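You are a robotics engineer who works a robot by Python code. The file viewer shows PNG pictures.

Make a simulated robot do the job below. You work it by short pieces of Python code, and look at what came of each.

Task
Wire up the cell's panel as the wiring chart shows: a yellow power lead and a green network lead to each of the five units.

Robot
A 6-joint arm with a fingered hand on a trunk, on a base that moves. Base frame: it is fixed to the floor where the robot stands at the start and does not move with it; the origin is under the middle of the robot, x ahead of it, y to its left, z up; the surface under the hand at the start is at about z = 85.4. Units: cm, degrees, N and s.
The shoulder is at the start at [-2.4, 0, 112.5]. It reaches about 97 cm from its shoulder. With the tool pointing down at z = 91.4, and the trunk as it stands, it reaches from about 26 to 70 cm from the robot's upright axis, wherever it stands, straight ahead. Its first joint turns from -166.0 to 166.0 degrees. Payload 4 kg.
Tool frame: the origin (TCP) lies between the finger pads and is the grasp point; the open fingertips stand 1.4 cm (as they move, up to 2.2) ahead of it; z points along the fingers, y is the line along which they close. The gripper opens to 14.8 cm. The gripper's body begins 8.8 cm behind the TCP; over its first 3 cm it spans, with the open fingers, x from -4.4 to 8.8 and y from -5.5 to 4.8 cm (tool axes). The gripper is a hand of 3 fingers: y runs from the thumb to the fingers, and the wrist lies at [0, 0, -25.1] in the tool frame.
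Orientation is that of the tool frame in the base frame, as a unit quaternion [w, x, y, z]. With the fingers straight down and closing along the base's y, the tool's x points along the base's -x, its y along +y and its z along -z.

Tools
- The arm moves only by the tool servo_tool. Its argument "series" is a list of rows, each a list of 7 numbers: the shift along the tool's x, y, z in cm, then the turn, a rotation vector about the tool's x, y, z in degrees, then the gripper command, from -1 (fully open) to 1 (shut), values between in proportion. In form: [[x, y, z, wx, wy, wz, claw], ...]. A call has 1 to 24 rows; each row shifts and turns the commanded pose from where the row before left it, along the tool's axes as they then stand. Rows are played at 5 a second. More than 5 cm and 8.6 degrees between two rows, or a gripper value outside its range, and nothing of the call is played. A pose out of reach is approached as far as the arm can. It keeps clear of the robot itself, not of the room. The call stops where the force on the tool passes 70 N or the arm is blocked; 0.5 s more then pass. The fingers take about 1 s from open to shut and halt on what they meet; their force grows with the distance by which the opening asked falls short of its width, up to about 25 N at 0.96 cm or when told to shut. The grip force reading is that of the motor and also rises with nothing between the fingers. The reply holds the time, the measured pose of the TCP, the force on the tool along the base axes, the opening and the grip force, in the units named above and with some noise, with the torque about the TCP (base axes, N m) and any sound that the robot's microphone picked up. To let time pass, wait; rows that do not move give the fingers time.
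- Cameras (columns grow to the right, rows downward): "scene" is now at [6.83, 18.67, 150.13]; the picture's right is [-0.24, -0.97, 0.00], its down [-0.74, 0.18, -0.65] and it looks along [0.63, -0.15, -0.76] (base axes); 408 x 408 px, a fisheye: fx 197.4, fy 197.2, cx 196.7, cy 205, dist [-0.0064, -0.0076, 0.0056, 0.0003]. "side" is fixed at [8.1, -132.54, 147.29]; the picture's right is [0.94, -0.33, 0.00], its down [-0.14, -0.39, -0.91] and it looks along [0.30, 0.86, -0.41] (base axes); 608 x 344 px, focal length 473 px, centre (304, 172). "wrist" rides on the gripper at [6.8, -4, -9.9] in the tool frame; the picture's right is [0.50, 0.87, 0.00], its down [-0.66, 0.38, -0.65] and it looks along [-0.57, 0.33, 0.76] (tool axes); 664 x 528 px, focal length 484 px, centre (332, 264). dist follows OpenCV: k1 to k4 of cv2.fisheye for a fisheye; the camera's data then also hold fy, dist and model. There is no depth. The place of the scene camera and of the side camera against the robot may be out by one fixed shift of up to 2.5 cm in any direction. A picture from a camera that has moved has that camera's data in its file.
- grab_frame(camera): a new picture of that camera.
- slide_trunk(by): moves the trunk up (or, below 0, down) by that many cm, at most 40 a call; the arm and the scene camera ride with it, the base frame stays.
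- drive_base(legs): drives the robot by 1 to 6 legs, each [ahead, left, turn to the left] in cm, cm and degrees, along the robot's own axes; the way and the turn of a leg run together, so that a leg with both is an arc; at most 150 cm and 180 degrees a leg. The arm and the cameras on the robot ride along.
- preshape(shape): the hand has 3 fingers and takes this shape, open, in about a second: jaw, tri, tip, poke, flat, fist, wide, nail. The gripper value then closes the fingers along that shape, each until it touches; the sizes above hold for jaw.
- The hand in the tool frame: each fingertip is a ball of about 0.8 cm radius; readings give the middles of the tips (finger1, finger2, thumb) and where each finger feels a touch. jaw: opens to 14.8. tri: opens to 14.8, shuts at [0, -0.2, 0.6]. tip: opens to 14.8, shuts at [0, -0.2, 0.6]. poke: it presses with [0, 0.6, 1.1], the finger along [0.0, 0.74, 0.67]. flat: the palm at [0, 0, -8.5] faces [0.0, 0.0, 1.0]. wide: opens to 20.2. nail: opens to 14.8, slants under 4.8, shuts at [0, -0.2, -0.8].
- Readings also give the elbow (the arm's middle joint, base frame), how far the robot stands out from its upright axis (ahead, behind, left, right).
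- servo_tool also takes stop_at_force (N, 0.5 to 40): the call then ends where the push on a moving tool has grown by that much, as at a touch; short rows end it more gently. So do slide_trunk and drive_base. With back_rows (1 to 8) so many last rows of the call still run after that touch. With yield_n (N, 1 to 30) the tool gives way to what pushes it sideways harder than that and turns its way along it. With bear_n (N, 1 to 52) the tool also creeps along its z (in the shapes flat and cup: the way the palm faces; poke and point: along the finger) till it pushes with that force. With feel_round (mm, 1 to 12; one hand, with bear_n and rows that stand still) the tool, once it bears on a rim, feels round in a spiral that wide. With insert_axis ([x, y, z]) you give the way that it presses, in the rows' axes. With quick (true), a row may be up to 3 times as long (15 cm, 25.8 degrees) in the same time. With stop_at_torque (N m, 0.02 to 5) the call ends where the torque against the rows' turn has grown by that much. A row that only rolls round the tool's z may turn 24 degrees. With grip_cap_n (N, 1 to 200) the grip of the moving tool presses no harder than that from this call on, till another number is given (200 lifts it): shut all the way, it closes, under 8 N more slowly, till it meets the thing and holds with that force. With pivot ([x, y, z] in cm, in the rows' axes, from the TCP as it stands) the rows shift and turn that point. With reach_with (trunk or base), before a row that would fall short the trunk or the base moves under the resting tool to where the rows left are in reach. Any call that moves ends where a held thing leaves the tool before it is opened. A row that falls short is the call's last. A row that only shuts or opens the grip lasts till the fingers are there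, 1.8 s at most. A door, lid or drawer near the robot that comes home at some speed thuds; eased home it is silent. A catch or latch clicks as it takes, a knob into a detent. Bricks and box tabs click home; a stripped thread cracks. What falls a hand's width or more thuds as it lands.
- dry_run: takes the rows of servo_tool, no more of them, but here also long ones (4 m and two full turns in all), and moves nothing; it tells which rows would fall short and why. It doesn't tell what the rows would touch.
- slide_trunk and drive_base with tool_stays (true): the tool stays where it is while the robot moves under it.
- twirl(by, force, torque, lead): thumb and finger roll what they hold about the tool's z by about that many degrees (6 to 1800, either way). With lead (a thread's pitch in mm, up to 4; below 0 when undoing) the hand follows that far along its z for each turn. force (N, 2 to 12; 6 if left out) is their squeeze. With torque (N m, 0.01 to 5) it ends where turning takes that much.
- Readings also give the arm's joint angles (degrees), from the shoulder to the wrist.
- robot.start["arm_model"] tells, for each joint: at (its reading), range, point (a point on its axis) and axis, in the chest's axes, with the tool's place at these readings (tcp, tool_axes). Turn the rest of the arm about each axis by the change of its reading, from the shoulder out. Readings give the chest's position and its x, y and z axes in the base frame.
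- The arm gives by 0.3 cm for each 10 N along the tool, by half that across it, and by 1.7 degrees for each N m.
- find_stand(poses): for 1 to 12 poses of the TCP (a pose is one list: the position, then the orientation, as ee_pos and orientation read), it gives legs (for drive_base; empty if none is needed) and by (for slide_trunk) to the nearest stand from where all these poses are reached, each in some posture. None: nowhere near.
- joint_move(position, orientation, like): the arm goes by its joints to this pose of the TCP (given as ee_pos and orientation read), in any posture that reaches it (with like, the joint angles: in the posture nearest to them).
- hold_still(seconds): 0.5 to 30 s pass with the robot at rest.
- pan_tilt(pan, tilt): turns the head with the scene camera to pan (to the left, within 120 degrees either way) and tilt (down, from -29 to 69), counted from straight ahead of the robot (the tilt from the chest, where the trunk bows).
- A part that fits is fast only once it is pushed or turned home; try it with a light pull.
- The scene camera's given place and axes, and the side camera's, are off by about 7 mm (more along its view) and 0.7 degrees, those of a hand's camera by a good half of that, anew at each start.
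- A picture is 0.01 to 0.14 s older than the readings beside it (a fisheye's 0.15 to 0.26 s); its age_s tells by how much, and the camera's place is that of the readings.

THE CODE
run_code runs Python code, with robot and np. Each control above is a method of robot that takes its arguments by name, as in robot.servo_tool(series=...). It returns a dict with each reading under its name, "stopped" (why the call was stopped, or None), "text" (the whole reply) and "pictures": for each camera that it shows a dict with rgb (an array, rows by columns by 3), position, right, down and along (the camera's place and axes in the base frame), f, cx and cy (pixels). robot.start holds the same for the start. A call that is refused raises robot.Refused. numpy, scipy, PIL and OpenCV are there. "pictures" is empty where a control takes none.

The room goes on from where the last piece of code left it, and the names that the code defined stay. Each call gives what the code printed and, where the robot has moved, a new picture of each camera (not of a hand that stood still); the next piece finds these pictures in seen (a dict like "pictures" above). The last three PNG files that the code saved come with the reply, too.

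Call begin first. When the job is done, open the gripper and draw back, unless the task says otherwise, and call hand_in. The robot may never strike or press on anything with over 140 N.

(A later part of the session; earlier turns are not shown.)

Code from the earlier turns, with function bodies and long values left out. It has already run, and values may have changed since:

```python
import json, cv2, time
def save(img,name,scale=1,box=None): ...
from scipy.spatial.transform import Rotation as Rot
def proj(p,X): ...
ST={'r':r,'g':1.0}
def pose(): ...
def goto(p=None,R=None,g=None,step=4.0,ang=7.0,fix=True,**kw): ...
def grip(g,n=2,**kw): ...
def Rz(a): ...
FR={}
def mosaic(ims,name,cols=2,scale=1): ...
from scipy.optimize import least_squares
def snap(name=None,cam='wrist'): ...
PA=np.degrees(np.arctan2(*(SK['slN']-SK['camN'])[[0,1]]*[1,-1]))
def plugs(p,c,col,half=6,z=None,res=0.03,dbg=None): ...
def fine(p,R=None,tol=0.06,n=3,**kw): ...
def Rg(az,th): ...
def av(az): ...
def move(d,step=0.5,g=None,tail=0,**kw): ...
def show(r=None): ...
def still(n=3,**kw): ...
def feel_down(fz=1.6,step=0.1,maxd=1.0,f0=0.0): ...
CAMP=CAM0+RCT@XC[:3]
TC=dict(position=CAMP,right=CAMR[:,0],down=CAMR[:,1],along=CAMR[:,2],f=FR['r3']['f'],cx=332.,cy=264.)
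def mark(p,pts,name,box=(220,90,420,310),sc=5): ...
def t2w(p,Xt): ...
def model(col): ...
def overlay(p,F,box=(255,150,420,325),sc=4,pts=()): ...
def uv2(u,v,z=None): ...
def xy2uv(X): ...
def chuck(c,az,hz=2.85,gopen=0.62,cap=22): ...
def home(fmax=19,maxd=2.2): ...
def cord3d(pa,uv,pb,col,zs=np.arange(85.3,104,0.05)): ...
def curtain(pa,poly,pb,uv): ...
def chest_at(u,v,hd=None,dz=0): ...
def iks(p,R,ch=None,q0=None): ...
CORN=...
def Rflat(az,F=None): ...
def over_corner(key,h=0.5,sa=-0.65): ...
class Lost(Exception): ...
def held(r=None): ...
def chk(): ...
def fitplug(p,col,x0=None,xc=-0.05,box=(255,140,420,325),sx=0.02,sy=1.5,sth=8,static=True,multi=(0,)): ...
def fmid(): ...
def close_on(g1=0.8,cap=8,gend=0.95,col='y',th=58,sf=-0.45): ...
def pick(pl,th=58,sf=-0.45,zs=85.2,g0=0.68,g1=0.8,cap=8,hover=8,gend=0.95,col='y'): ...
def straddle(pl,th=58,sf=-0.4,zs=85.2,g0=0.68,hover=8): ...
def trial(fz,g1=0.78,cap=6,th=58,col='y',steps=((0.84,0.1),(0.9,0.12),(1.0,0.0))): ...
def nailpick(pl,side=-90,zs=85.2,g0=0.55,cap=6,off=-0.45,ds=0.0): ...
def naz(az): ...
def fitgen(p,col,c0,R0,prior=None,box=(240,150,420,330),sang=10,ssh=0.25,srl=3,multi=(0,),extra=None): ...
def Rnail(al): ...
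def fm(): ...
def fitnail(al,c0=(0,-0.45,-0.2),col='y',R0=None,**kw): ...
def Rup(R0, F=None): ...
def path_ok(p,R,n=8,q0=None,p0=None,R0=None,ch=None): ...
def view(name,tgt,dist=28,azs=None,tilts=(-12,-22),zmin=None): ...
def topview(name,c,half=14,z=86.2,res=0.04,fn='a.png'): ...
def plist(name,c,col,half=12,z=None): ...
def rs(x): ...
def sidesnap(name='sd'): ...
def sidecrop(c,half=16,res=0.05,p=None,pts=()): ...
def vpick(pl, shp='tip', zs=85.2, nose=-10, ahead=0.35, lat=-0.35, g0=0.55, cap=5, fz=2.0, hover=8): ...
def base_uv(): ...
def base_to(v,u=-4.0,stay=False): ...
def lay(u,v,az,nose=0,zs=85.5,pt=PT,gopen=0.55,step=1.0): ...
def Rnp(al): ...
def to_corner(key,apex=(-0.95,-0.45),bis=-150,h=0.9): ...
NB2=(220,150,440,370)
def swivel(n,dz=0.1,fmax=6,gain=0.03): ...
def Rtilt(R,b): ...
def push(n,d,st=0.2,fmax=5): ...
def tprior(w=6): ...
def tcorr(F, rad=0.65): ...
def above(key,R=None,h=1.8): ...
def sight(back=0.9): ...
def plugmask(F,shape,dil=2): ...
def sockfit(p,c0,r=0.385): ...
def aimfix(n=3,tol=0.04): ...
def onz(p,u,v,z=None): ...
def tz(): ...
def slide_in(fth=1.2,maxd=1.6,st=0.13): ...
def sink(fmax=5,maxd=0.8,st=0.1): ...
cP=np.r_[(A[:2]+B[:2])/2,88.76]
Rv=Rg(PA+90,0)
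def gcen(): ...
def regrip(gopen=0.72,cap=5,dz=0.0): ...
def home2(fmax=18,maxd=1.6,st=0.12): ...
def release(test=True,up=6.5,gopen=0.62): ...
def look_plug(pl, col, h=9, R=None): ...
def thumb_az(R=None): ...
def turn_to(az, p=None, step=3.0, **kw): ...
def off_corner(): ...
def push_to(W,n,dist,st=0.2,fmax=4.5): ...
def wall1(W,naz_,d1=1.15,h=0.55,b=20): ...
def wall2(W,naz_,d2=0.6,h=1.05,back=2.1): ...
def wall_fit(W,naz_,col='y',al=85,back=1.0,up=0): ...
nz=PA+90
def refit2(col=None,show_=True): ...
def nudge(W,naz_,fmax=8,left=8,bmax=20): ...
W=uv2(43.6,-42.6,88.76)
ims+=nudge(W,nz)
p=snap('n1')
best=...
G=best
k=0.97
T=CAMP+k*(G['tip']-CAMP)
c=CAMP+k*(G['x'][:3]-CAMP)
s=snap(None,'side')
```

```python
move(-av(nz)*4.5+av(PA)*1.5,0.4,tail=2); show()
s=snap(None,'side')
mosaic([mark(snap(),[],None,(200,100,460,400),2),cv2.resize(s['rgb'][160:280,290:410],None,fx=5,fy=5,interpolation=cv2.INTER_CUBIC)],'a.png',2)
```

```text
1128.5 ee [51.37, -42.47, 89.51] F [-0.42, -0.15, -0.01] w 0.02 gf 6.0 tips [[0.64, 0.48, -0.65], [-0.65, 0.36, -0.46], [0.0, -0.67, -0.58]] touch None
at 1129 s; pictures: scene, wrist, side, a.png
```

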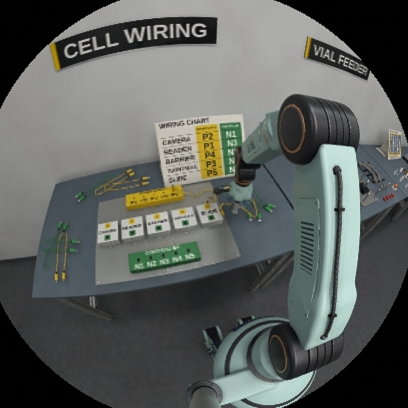

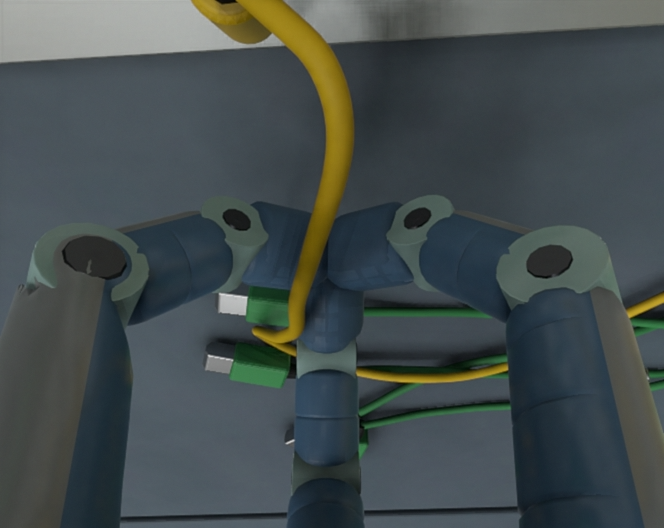

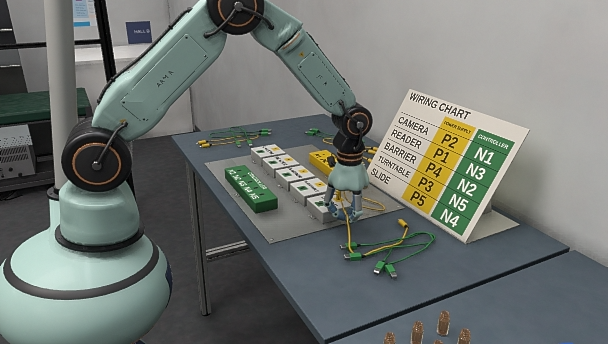

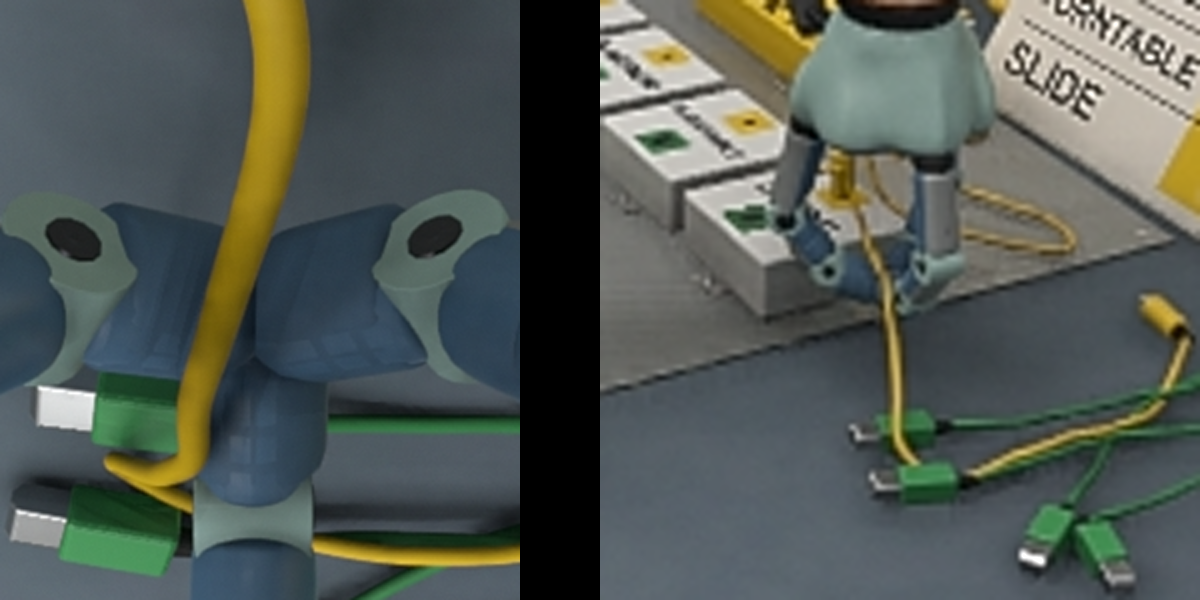

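```python
pa=snap('pa')
move(av(nz)*2.2-av(PA)*1.2,0.4,tail=2); show()
pb=snap('pb'); s=snap(None,'side')
mosaic([mark(pb,[],None,(200,0,460,300),2),cv2.resize(s['rgb'][160:280,290:410],None,fx=5,fy=5,interpolation=cv2.INTER_CUBIC)],'a.png',2)
```

```text
1132.7 ee [50.02, -40.34, 89.62] F [0.29, 0.16, -0.25] w 0.02 gf 6.1 tips [[0.64, 0.48, -0.65], [-0.57, 0.29, -0.44], [0.0, -0.67, -0.58]] touch None
at 1133 s; pictures: scene, wrist, side, a.png
```

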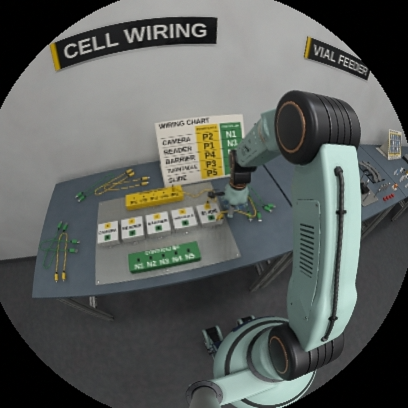

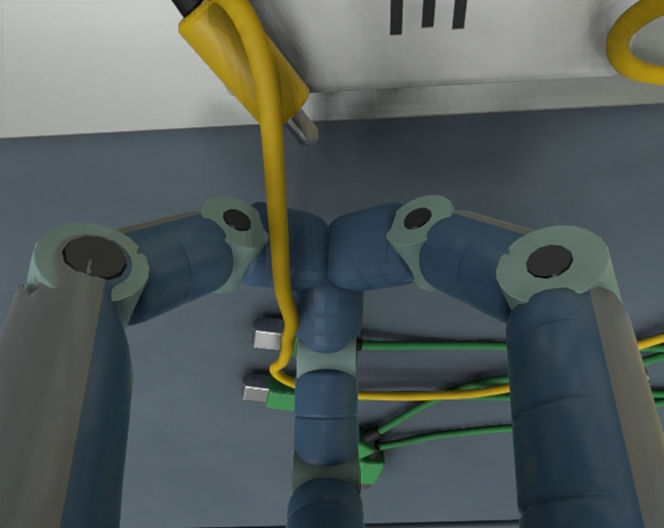

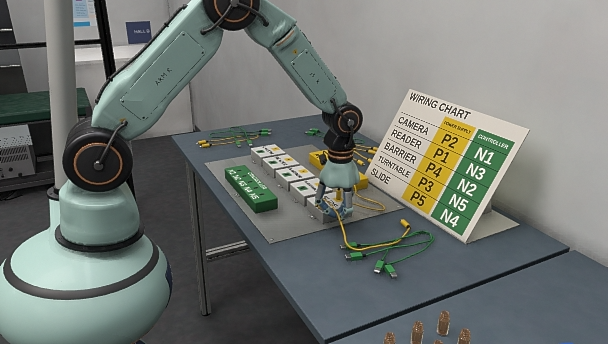

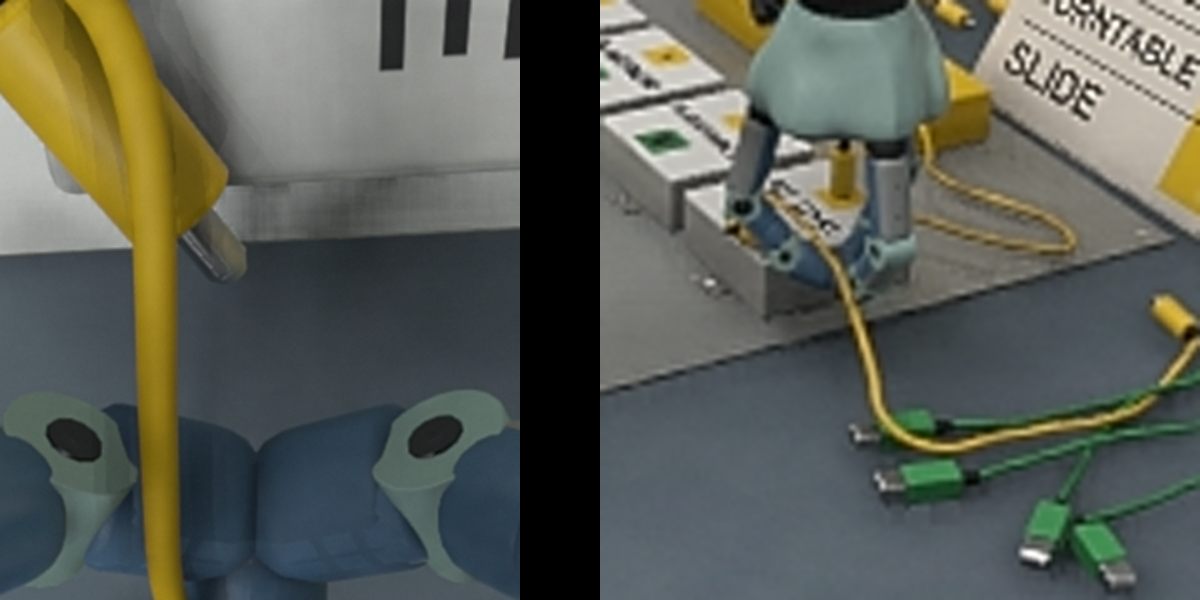

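```python
p0,R0=pose()
grip(0.7,2); move(R0@[0,-1.0,0]+[0,0,0.5],0.3,g=0.35,tail=3); show()
im1=snap()['rgb']
move([0,0,8],1.0,tail=2,stop_at_force=3); show()
p=snap('lk'); save(im1,'a.png')
for z in(89.42,85.87):
    print(z,[(np.round(xy2uv(q['c']),2),round(q['az'],1),q['L'],q['W']) for q in plugs(p,uv2(43,-42,z),'y',half=8,z=z)])
```

```text
1136.3 ee [48.91, -39.76, 89.91] F [0.09, -0.04, 0.14] w 4.84 gf 0.0 tips [[2.71, 1.61, -0.76], [-2.86, 1.65, -0.75], [-0.06, -3.21, -0.77]] touch None
1140.1 ee [48.86, -39.82, 98.04] F [-0.45, -0.32, 0.51] w 4.84 gf 0.1 tips [[2.71, 1.61, -0.76], [-2.86, 1.65, -0.75], [-0.06, -3.21, -0.77]] touch None
89.42 []
85.87 []
at 1140 s; pictures: scene, wrist, side, a.png
```

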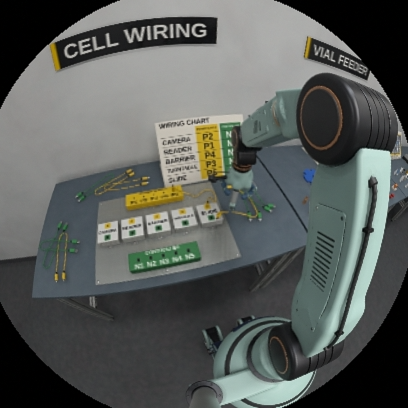

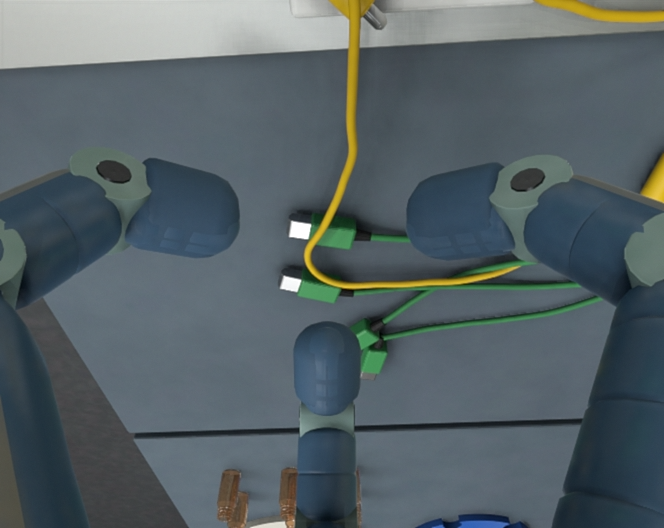

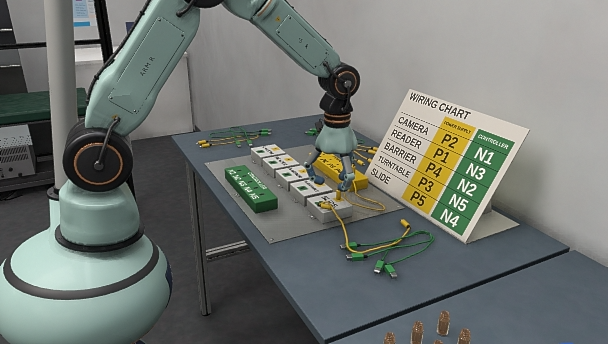

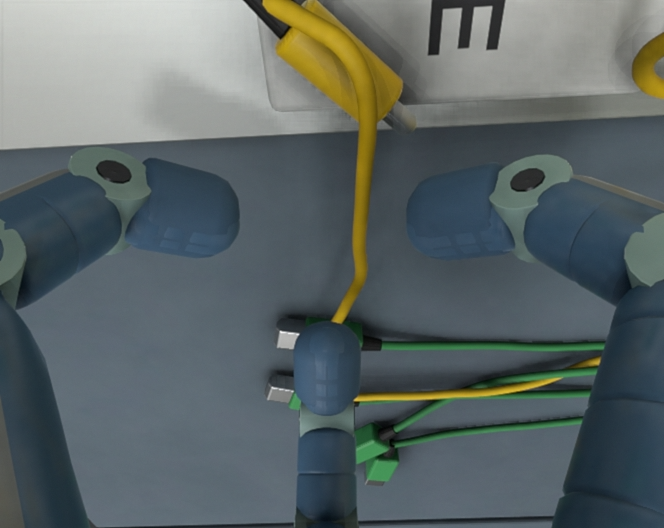

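```python
grip(0.6,3)
turn_to(PA+90,cP+[0,0,9]); fine(cP+[0,0,5.5],Rv)
im0=mark(snap(),[(cP,(255,0,0))],None,(220,100,440,380),2)
fine(cP+[0,0,0.95],Rv,step=1,stop_at_force=3)
grip(1.0,5,grip_cap_n=4); show(); c,r=gcen(); print(c,r)
if np.linalg.norm(c)>0.15: regrip(0.7,4)
for g in(0.80,0.83,0.86,0.89):
    grip(0.68,2); grip(g,4,grip_cap_n=12); print(g,end=' '); show()
save(im0,'a.png')
```

```text
1152.4 ee [64.2, -18.32, 89.81] F [0.29, -0.01, 0.12] w 0.96 gf 2.4 tips [[1.02, 0.57, -0.78], [-1.07, 0.54, -0.76], [0.0, -1.56, -0.81]] touch [[0.5, 0.25, -0.63], [-0.49, 0.19, -0.81], [-0.12, -0.92, -0.75]]
[-0.01 -0.24] 1.3157725258243003
1156.5 ee [64.15, -18.24, 89.86] F [-0.35, 0.33, 0.14] w 0.98 gf 3.9 tips [[1.14, 0.69, -0.84], [-1.05, 0.61, -0.8], [-0.04, -1.33, -0.84]] touch [[0.49, 0.38, -0.8], [-0.53, 0.22, -0.74], [-0.01, -0.76, -0.73]]
centre [-0.01 -0.24] -> [ 0.07 -0.04] 1.2949790275069308
0.8 1159.3 ee [64.16, -18.26, 89.88] F [0.04, -0.22, -0.07] w 1.37 gf 0.1 tips [[1.28, 0.66, -0.75], [-1.3, 0.76, -0.69], [-0.02, -1.49, -0.8]] touch None
0.83 1162.2 ee [64.14, -18.31, 89.85] F [-0.09, -0.12, 0.48] w 1.16 gf 2.1 tips [[1.08, 0.6, -0.93], [-1.11, 0.57, -0.88], [0.02, -1.31, -0.96]] touch [[0.4, 0.32, -0.92], [-0.46, 0.2, -0.85], [0.01, -0.65, -0.91]]
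0.86 1165.3 ee [64.16, -18.39, 89.84] F [0.08, -0.02, 0.35] w 1.16 gf 3.5 tips [[1.12, 0.65, -0.95], [-0.96, 0.52, -0.8], [0.03, -1.34, -0.99]] touch [[0.51, 0.33, -0.96], [-0.45, 0.22, -0.85], [-0.06, -0.71, -0.86]]
0.89 1168.1 ee [64.17, -18.38, 89.76] F [0.44, 0.08, -0.11] w 1.21 gf 8.5 tips [[1.03, 0.6, -0.97], [-0.95, 0.64, -1.01], [-0.02, -1.35, -0.96]] touch [[0.58, 0.36, -0.84], [-0.59, 0.19, -0.97], [0.05, -0.73, -0.89]]
at 1168 s; pictures: scene, wrist, side, a.png
```

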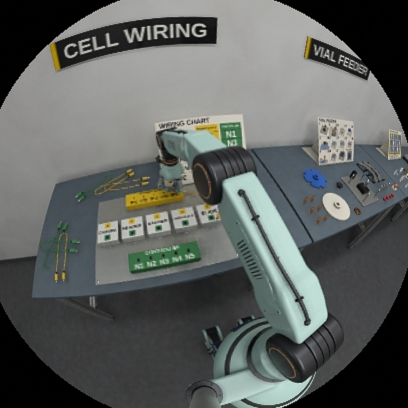

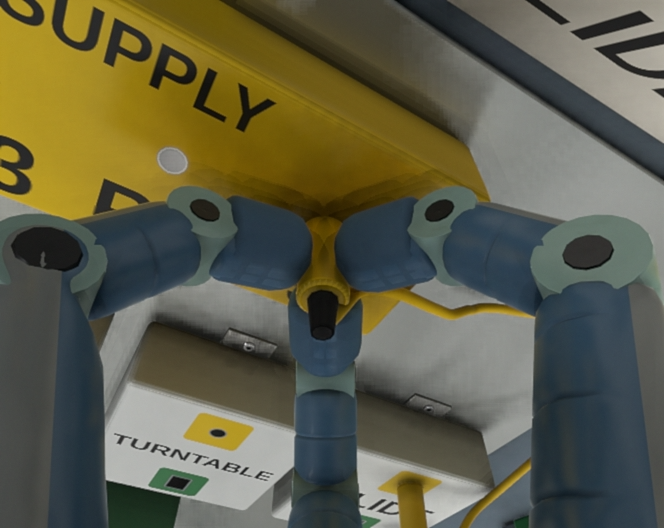

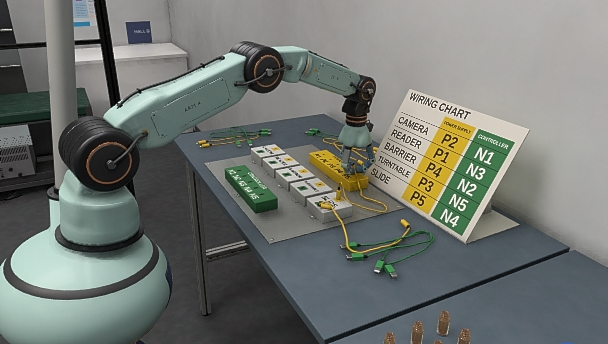

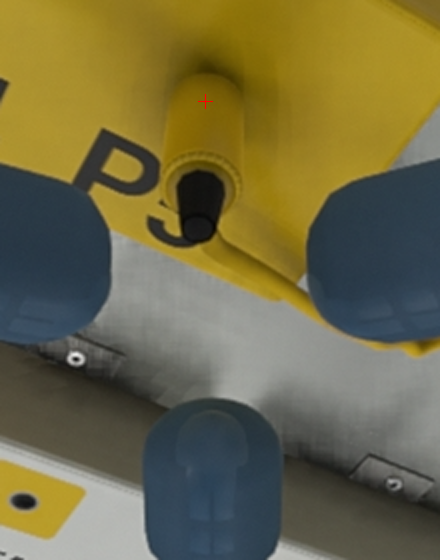

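```python
grip(0.68,2); grip(0.86,4,grip_cap_n=6); show()
R0=pose()[1]; dg=R0@np.array([np.cos(np.radians(-30)),np.sin(np.radians(-30)),0])
tot=0
for i in range(4):
    move(-dg*0.15,0.2,tail=4); tot+=0.15; print('%.2f F along gate %.1f'%(tot,fm()@dg),end=' '); show()
    if abs(fm()@dg)>4: break
move(dg*tot,0.15,tail=4); show()
grip(0.6,3); move([0,0,7],1.0,tail=1,stop_at_force=3); show()
```

```text
1170.9 ee [64.15, -18.37, 89.77] F [-0.15, 0.33, 0.02] w 1.24 gf 4.7 tips [[1.12, 0.64, -0.99], [-1.07, 0.58, -0.98], [-0.01, -1.3, -0.93]] touch [[0.54, 0.38, -0.9], [-0.47, 0.16, -0.97], [-0.04, -0.72, -0.87]]
0.15 F along gate 1.2 1172.4 ee [63.98, -18.33, 89.82] F [0.84, 0.86, 1.15] w 1.13 gf 3.1 tips [[1.21, 0.69, -0.88], [-1.12, 0.52, -0.9], [-0.02, -1.29, -0.76]] touch [[0.55, 0.37, -0.93], [-0.52, 0.23, -0.91], [0.05, -0.7, -0.77]]
0.30 F along gate 2.5 1173.5 ee [63.89, -18.33, 89.79] F [1.95, 1.62, 0.6] w 1.14 gf 2.6 tips [[1.21, 0.69, -0.88], [-1.12, 0.52, -0.9], [-0.02, -1.29, -0.76]] touch [[0.66, 0.48, -0.89], [-0.48, 0.21, -0.94], [0.14, -0.77, -0.81]]
0.45 F along gate 3.3 1174.6 ee [63.88, -18.54, 89.84] F [2.29, 2.38, 0.5] w 1.14 gf 2.5 tips [[1.21, 0.69, -0.88], [-1.12, 0.52, -0.9], [-0.02, -1.29, -0.76]] touch [[0.61, 0.28, -0.84], [-0.55, 0.2, -0.98], [0.04, -0.75, -0.78]]
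0.60 F along gate 3.9 1175.7 ee [63.72, -18.54, 89.79] F [2.87, 2.61, 1.27] w 1.14 gf 2.7 tips [[1.23, 0.57, -0.91], [-1.06, 0.65, -0.94], [-0.02, -1.29, -0.76]] touch [[0.73, 0.26, -0.79], [-0.39, 0.15, -1.04], [0.11, -0.73, -0.8]]
1177.6 ee [64.12, -18.26, 89.72] F [-0.8, 0.02, 0.28] w 1.13 gf 2.9 tips [[1.2, 0.64, -0.9], [-1.14, 0.62, -0.85], [-0.02, -1.29, -0.76]] touch [[0.58, 0.39, -0.94], [-0.5, 0.3, -0.9], [-0.05, -0.66, -0.8]]
1182.2 ee [64.06, -18.09, 96.66] F [0.3, -0.5, -0.2] w 2.82 gf 0.0 tips [[2.03, 1.07, -0.79], [-2.01, 1.1, -0.81], [0.06, -2.14, -0.79]] touch None
at 1182 s; pictures: scene, wrist, side
```

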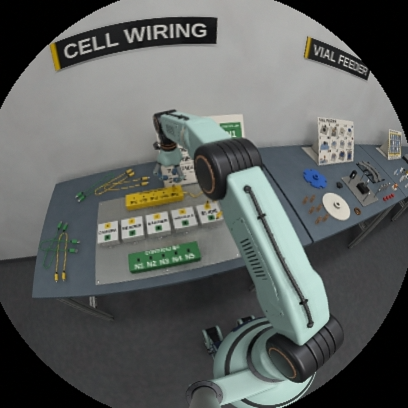

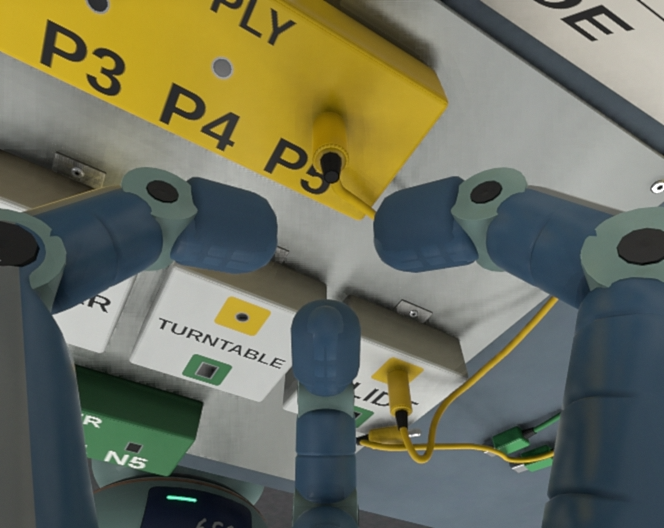

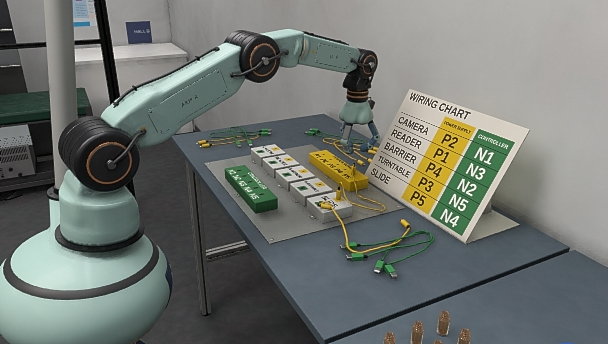

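```python
Rk=Rg(53,0); c0=uv2(43.2,-41.6,89.4)
turn_to(53,c0+[0,0,7.5]+Rk@[-2.5,1.5,0]); still(2); p=snap('lk')
L=plugs(p,c0,'y',half=5,z=89.42); print(L)
im=topview('lk',c0,half=6,z=89.42,res=0.02,fn='a.png')
```

```text
[{'c': array([ 48.77, -35.14,  89.42]), 'az': 141.98010530003808, 'L': 2.84, 'W': 1.35}]
at 1185 s; pictures: scene, wrist, side, a.png
```

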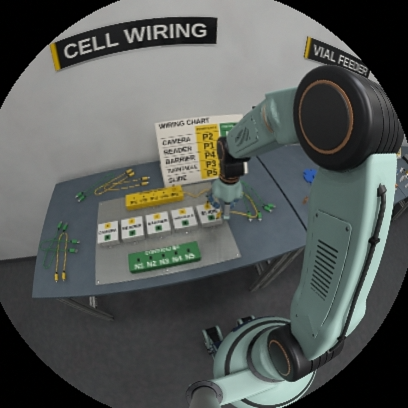

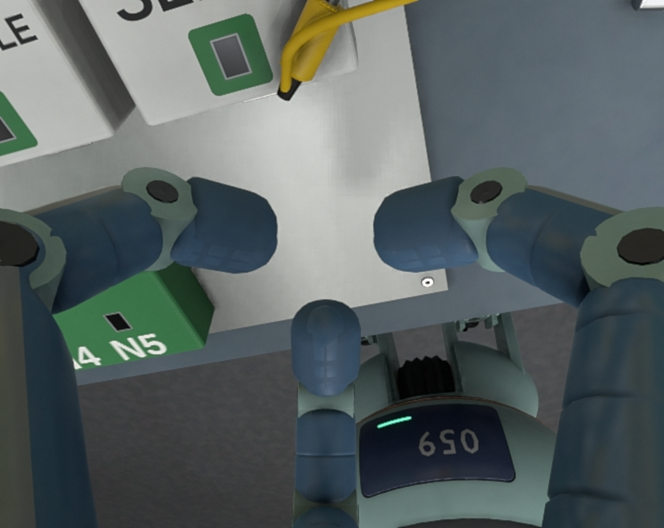

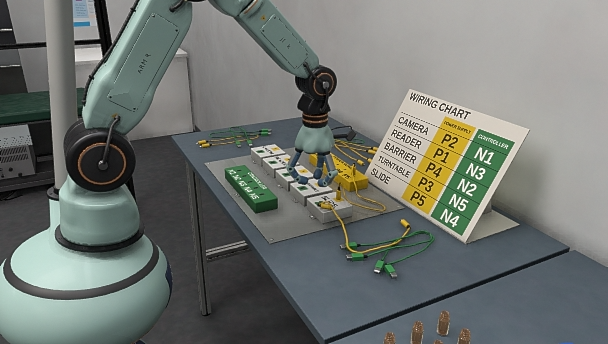

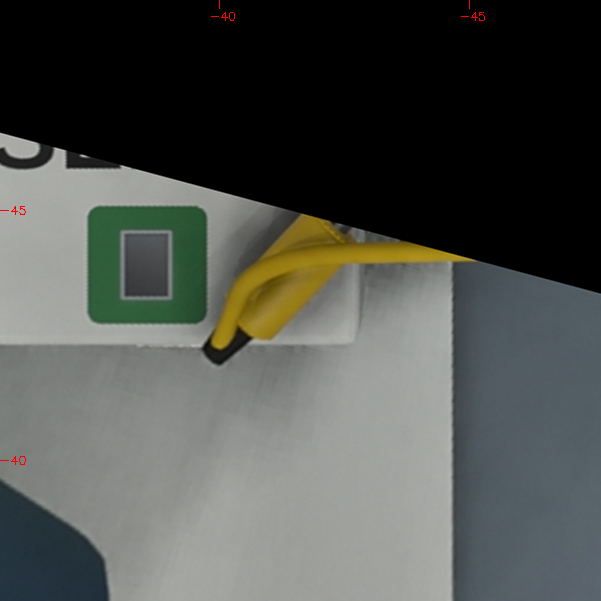

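```python
pl=dict(c=L[0]['c'],az=L[0]['az']-180)
Rk=Rg(pl['az']+270,0)
turn_to(pl['az']+270,pl['c']+[0,0,6.5]+Rk@[1.0,-0.3,0]); still(2); p=snap('lk')
L2=plugs(p,pl['c'],'y',half=4,z=89.42); print(L2)
save(mark(p,[(pl['c'],(255,0,0)),(pl['c']+1.3*av(pl['az']),(255,0,0))],None,(180,20,480,330),2),'a.png')
```

```text
goto err 0.35047554900074207 0.19007126184064876
[{'c': array([ 49.13, -35.23,  89.42]), 'az': 141.2985223410048, 'L': 2.92, 'W': 1.68}]
at 1192 s; pictures: scene, wrist, side, a.png
```

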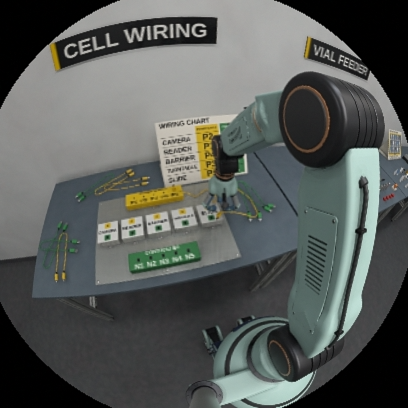

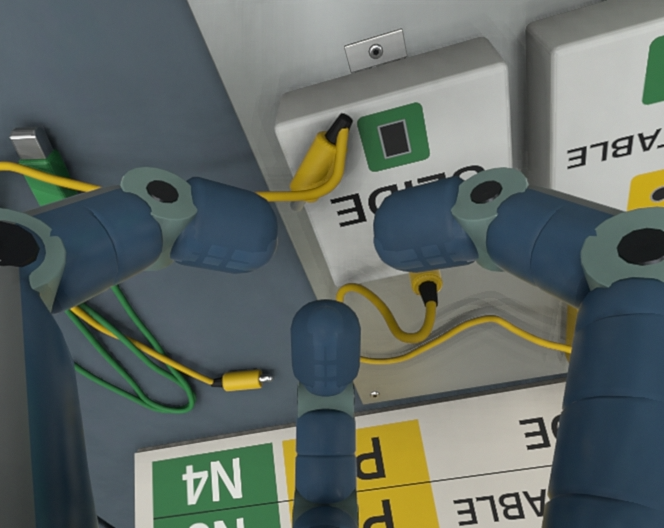

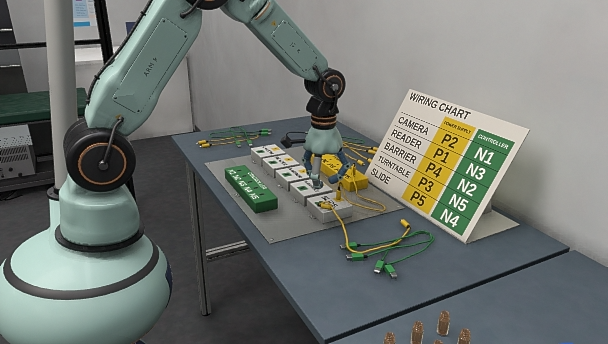

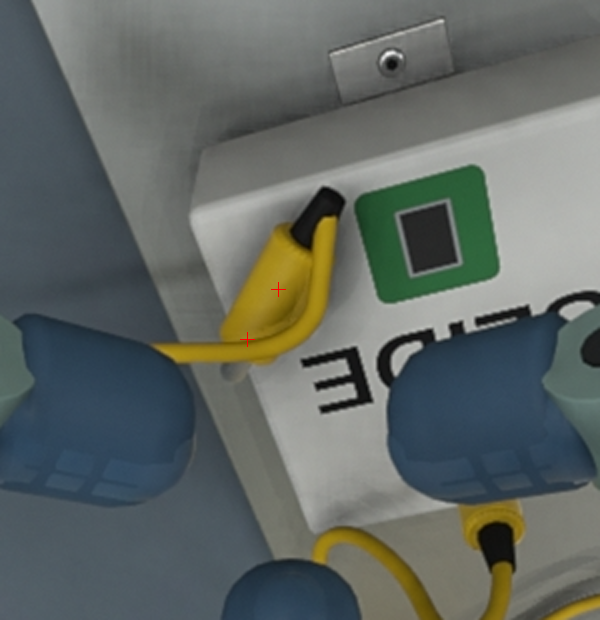

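```python
pl['c']=np.array([48.9,-35.17,89.42])
vpick(pl,'nail',88.76,nose=180,ahead=0,lat=0.45,g0=0.6,cap=6,fz=1.8,hover=5)
grip(0.86,3,grip_cap_n=6); show(); chk()
move([0,0,3.5],0.8,tail=2); show()
```

```text
1203.9 ee [49.37, -34.78, 88.71] F [0.34, 0.15, 2.37] w 2.84 gf 0.0 tips [[2.03, 1.07, -0.79], [-2.01, 1.1, -0.81], [0.06, -2.14, -0.79]] touch [[1.52, 1.18, -0.04], [-1.59, 0.99, -0.06], None]
1205.5 ee [49.21, -34.76, 88.77] F [0.13, -0.31, 1.48] w 1.76 gf 4.7 tips [[1.31, 0.82, -0.9], [-1.31, 0.94, -0.95], [0.04, -1.68, -0.89]] touch [[1.23, 0.07, -0.89], [-1.05, 0.46, -0.83], [0.13, -1.1, -0.66]]
1206.3 ee [49.3, -34.72, 89.45] F [-0.23, 0.29, -0.02] w 1.76 gf 4.3 tips [[1.31, 0.82, -0.9], [-1.35, 0.89, -0.92], [0.04, -1.68, -0.89]] touch [[1.22, 0.09, -0.77], [-1.02, 0.3, -0.81], [0.14, -0.95, -0.81]]
1207.0 ee [49.31, -34.71, 89.45] F [0.14, 0.07, -0.4] w 1.7 gf 6.0 tips [[1.3, 0.68, -0.83], [-1.3, 0.84, -0.98], [0.04, -1.68, -0.89]] touch [[1.24, 0.17, -0.66], [-1.02, 0.34, -0.76], [0.12, -1.04, -0.83]]
1207.8 ee [49.31, -34.71, 89.45] F [0.06, -0.08, -0.32] w 1.7 gf 3.9 tips [[1.3, 0.68, -0.83], [-1.4, 0.82, -0.97], [-0.01, -1.61, -0.8]] touch [[1.26, 0.15, -0.68], [-0.93, 0.24, -0.7], [0.13, -1.07, -0.8]]
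1209.3 ee [49.25, -34.75, 92.88] F [0.08, -0.19, 0.05] w 1.65 gf 4.3 tips [[1.12, 0.86, -1.07], [-1.37, 0.92, -0.96], [-0.01, -1.61, -0.8]] touch [[1.05, 0.13, -0.7], [-1.03, 0.38, -0.7], [0.13, -1.0, -0.65]]
at 1209 s; pictures: scene, wrist, side, pick.png
```

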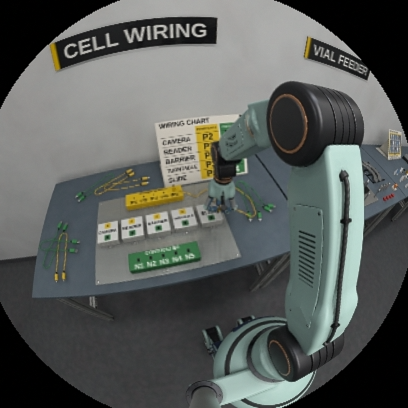

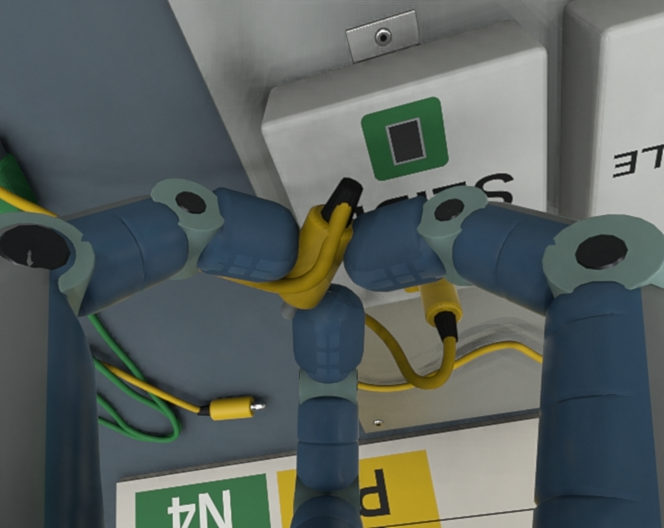

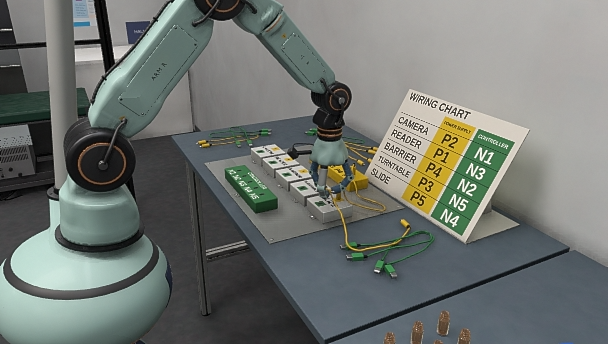

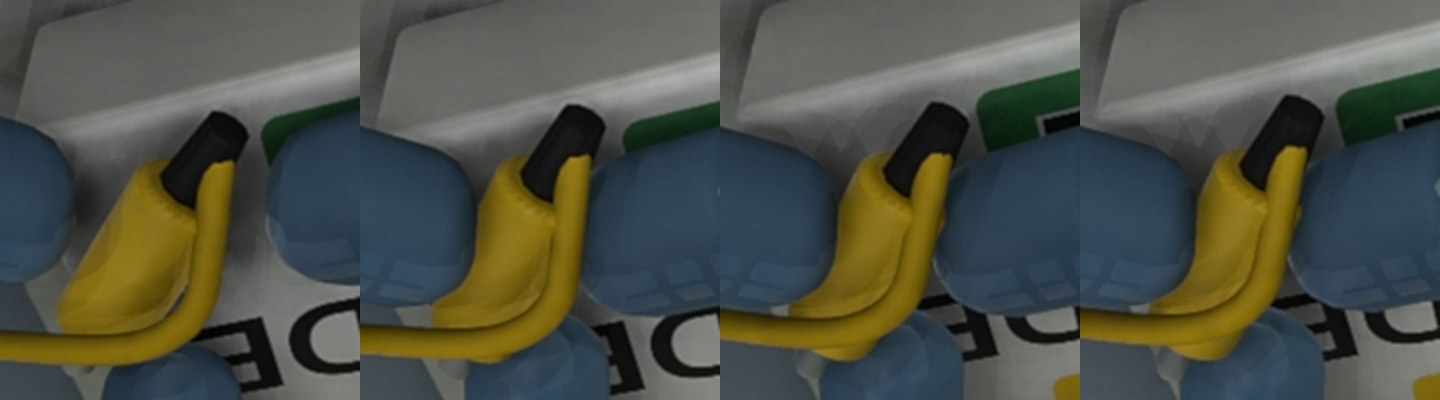

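```python
def corner(key,s=1,off=20,apex=(0.7,-0.42),depth=1.25,fmax=7):
    C,caz=CORN[key]; bis=-180+off if s>0 else -off
    azt=caz+bis+90; R=Rg(azt,0); A=np.array([-s*apex[0],apex[1],0]); ST['corner']=(C,R,A)
    turn_to(azt,C+[0,0,max(4.0,min(pose()[0][2]-88.76,6))]-R@A,step=2); chk()
    fine(C+[0,0,0.9]-R@A,R,step=1); chk()
    e1=av(caz+45);e2=av(caz-45)
    ims=[mark(snap(),[(C,(255,0,0))]+[(C+k*e,(255,0,0)) for k in(1.5,3) for e in(e1,e2)],None,NB2,2)]
    move([0,0,-0.75],0.3,tail=3); out=[]
    for j in range(22):
        f=fm(); lat=np.clip(f[:2]*0.02,-0.06,0.06)*(np.abs(f[:2])>1.2)
        move([lat[0],lat[1],-0.13],0.3,tail=3); q=R.T@(C-pose()[0]); f=fm(); out.append('%.2f:%s'%(q[2],np.round(R.T@f,1)))
        if not held() or q[2]<-depth or f[2]>fmax: break
    print(' '.join(out)); print(np.round(q,2)); show(); ims.append(mark(snap(),[],None,NB2,2)); ST['s']=s
    return ims
ims=corner('R',s=-1)
mosaic(ims,'a.png',2)
```

```text
0.03:[-0.2  0.2 -1.6] -0.16:[-1.1  0.5 -3.2] -0.20:[-2.   1.4 -4.3] -0.14:[-2.6  0.1 -5.6] -0.36:[-3.7  0.2 -5.9] -0.56:[-2.4 -0.6 -5.3] -0.74:[-1.   0.4 -2.8] -0.85:[-1.4  0.9 -1.2] -1.10:[-0.2  0.2 -0.6] -1.37:[-0.5 -0.4 -0.6]
[ 0.82 -0.64 -1.37]
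1226.7 ee [46.99, -37.61, 87.39] F [-0.66, 0.05, 0.6] w 1.48 gf 4.1 tips [[0.95, 0.6, -0.99], [-1.09, 0.88, -0.88], [0.04, -1.54, -0.9]] touch [[0.61, 0.17, -1.37], [-0.75, 0.41, -1.0], [0.04, -0.87, -1.09]]
at 1227 s; pictures: scene, wrist, side, a.png
```

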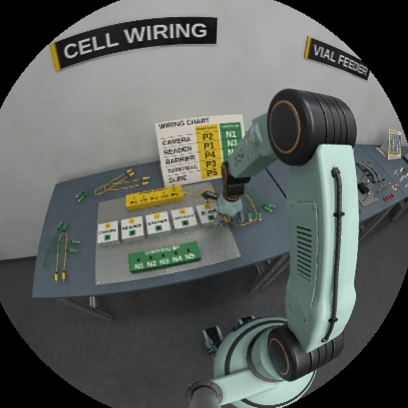

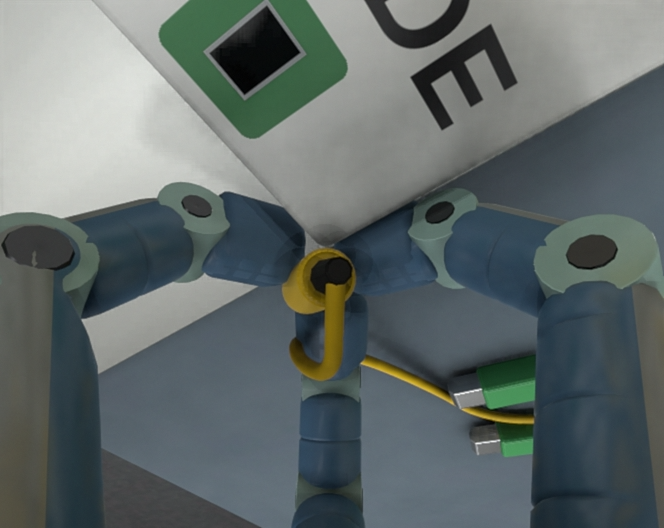

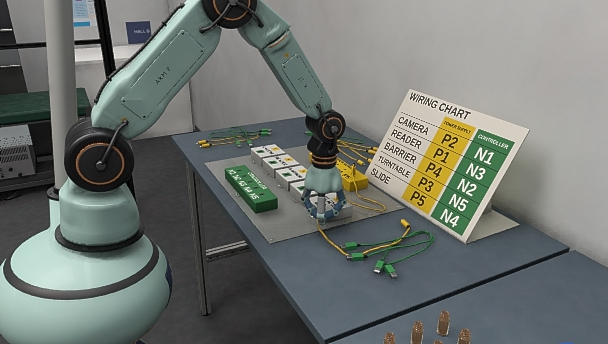

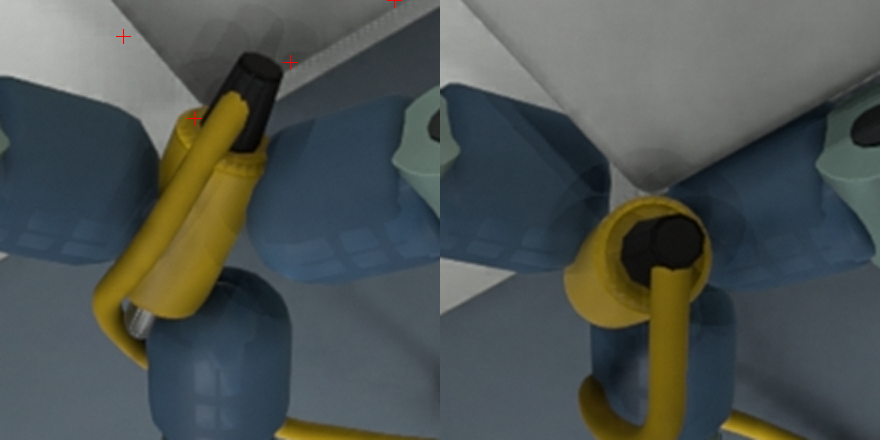

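```python
def off_corner():
    p0,R0=pose(); s=ST['s']; move(R0@[0.6*s,0.2,0]+[0,0,1.2],0.4); move([0,0,3.5],1.0,tail=2); chk()
def refit2(col=None,als=(35,60,85),keep=True):
    F0=ST['F']; col=col or F0['col']; p=snap('n1'); best=None; s=ST['s']
    starts=([(F0['x'][:3],F0['R'])] if keep else [])+[((0.2*s,-0.3,-0.3),Rz(-15*s)@(Rnp(al) if s>0 else Rnail(al))) for al in als]
    for c0,R0 in starts:
        G=fitgen(p,col,c0,R0,sang=25,ssh=0.4,box=(240,140,420,350),prior=tprior(4))
        if best is None or G['rms']<best['rms']-0.004: best=G
    ST['F']=G=best; k,T,c=tcorr(G); ST['T']=T; ST['pc']=c; a=G['R'][:,2]
    print('alpha %.0f psi %.0f rms %.2f k %.3f'%(np.degrees(np.arcsin(a[2])),np.degrees(np.arctan2(a[1],a[0])),G['rms'],k),'T',T,'c',c,'gcen',gcen()[0])
    return overlay(p,G,(240,140,420,350),2)
off_corner(); show()
ims=[refit2('y',als=(35,50,65),keep=False),mark(FR['n1'],[],None,(240,140,420,350),2)]
s=snap(None,'side'); ims.append(cv2.resize(s['rgb'][160:260,270:370],None,fx=4,fy=4,interpolation=cv2.INTER_CUBIC))
mosaic(ims,'a.png',3)
```

```text
1229.2 ee [46.6, -38.05, 92.26] F [-0.14, -0.09, 0.27] w 1.48 gf 3.9 tips [[0.95, 0.6, -0.99], [-1.09, 0.86, -0.88], [0.04, -1.54, -0.9]] touch [[0.6, 0.05, -1.41], [-0.89, 0.34, -1.02], [0.01, -0.88, -1.06]]
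alpha 30 psi 169 rms 0.15 k 0.900 T [-0.98 -0.13 -0.89] c [ 0.72 -0.45 -1.89] gcen [-0.19 -0.18]
at 1229 s; pictures: scene, wrist, side, a.png
```

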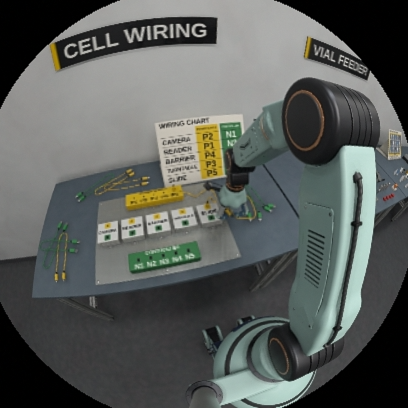

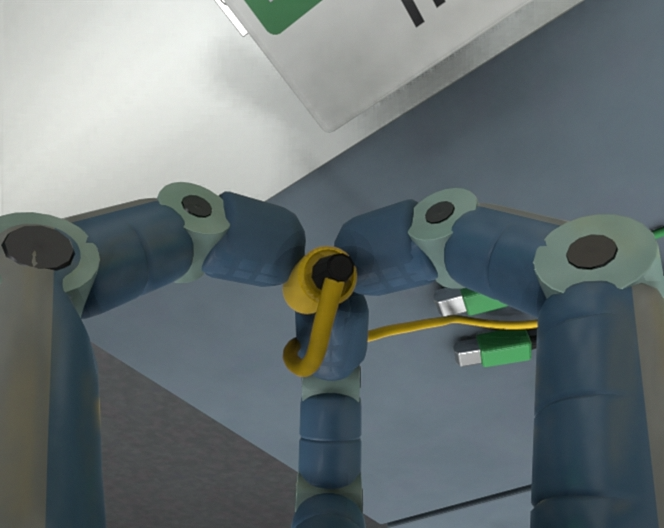

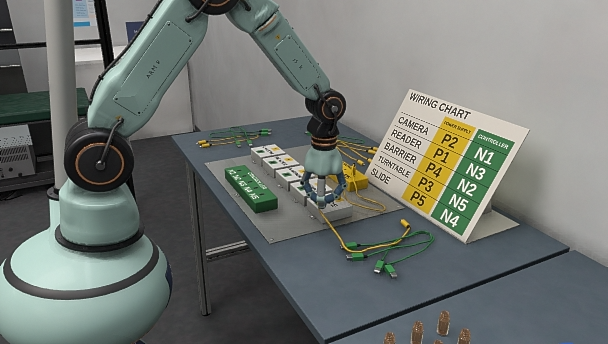

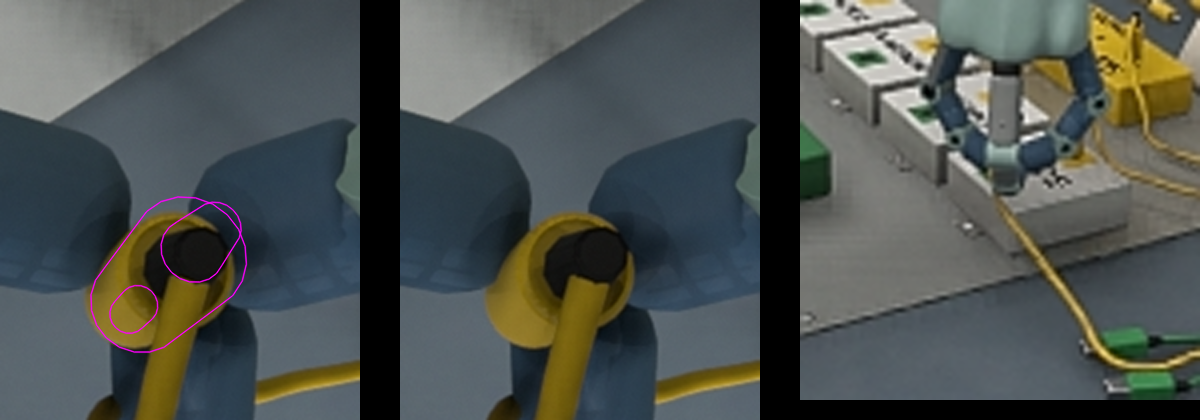

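```python
def keyfit(kps,c0,R0,col='y',sc=0.965,w=8):
    # kps: list of (axial coordinate, pixel)
    T=[np.array(t) for t in ST['r']['touch'] if t is not None]; tips=np.array(ST['r']['fingertips'])
    def res(x):
        R=R0@Rot.from_rotvec(np.radians([x[3],x[4],0])).as_matrix(); a=R[:,2]; r=[]
        for s_,uv in kps: r+=list((proj(TC,x[:3]+a*s_*sc)[0]-uv)/1.5)
        r+=[w*(np.linalg.norm(np.cross(t-x[:3],a))-0.66) for t in T]+[w*(np.linalg.norm(np.cross(t-x[:3],a))-1.26) for t in tips]
        return r
    so=least_squares(res,np.r_[c0,0,0]); x=so.x; R=R0@Rot.from_rotvec(np.radians([x[3],x[4],0])).as_matrix(); a=R[:,2]
    c=x[:3]; cm=CAMP+(c-CAMP)/sc; ST['F']=dict(x=np.r_[cm,0,0,0],R=R,tip=cm+model(col)['L']*a,rms=0,col=col); ST['T']=c+a*model(col)['L']*sc; ST['pc']=c
    print('alpha %.0f psi %.0f'%(np.degrees(np.arcsin(a[2])),np.degrees(np.arctan2(a[1],a[0]))),'c',c,'T',ST['T'],np.round(so.fun,1))
keyfit([(-1.325,(329,274)),(-2.225,(340,267.5)),(1.325,(306.5,289))],(-0.3,-0.3,-1.1),Rnail(37))
save(overlay(FR['n1'],ST['F'],(260,220,400,340),5),'a.png')
```

```text
alpha 38 psi 168 c [ 0.54 -0.49 -1.83] T [-1.11 -0.13 -0.51] [ 0.1  0.1  0.   0.  -0.5 -0.4 -0.4 -0.4 -0.5  1.  -1.6  0.1]
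at 1229 s; pictures: a.png
```

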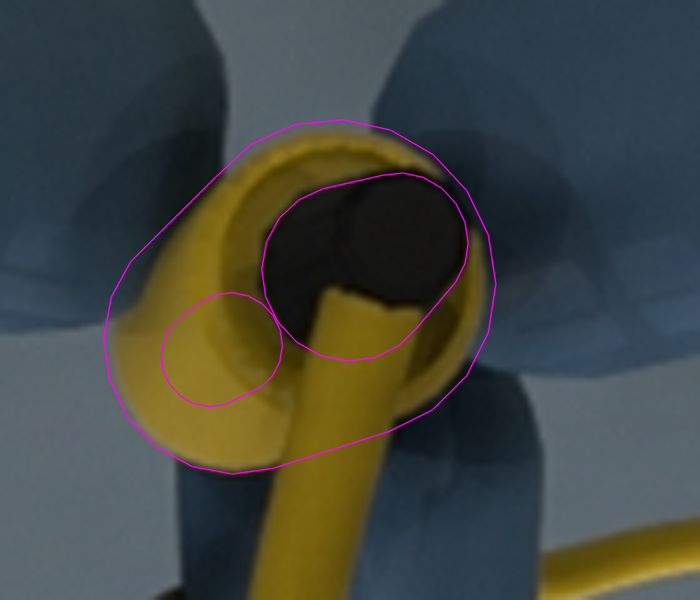

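```python
R0=pose()[1]; X=uv2(34.5,-39,85.5)
goto(X+[0,0,6],R0,step=1.5); chk(); goto(X+[0,0,1.2],R0,step=1.0,stop_at_force=3); chk()
move([0,0,-0.6],0.2,stop_at_force=2); ok,f=feel_down(0.9,0.1,0.9); show()
ims=[mark(snap(),[],None,NB2,2)]
grip(0.76,3); ims.append(mark(snap(),[],None,NB2,2)); grip(0.5,3); move([0,0,0.5],0.25,tail=2); ims.append(mark(snap(),[],None,NB2,2))
move([0,0,7],0.8,tail=2,stop_at_force=2); show()
mosaic(ims,'a.png',3)
```

```text
1240.6 ee [39.4, -34.02, 85.31] F [0.7, 0.01, 1.66] w 1.49 gf 4.1 tips [[0.95, 0.6, -0.99], [-1.12, 0.84, -0.89], [0.0, -1.38, -0.94]] touch [[0.58, 0.07, -1.37], [-0.84, 0.44, -1.03], [0.02, -0.96, -0.81]]
1247.5 ee [39.43, -33.96, 92.73] F [-0.25, -0.17, -0.19] w 3.63 gf 0.1 tips [[2.25, 1.43, -0.82], [-2.33, 1.38, -0.81], [0.02, -2.63, -0.79]] touch None
at 1248 s; pictures: scene, wrist, side, a.png
```

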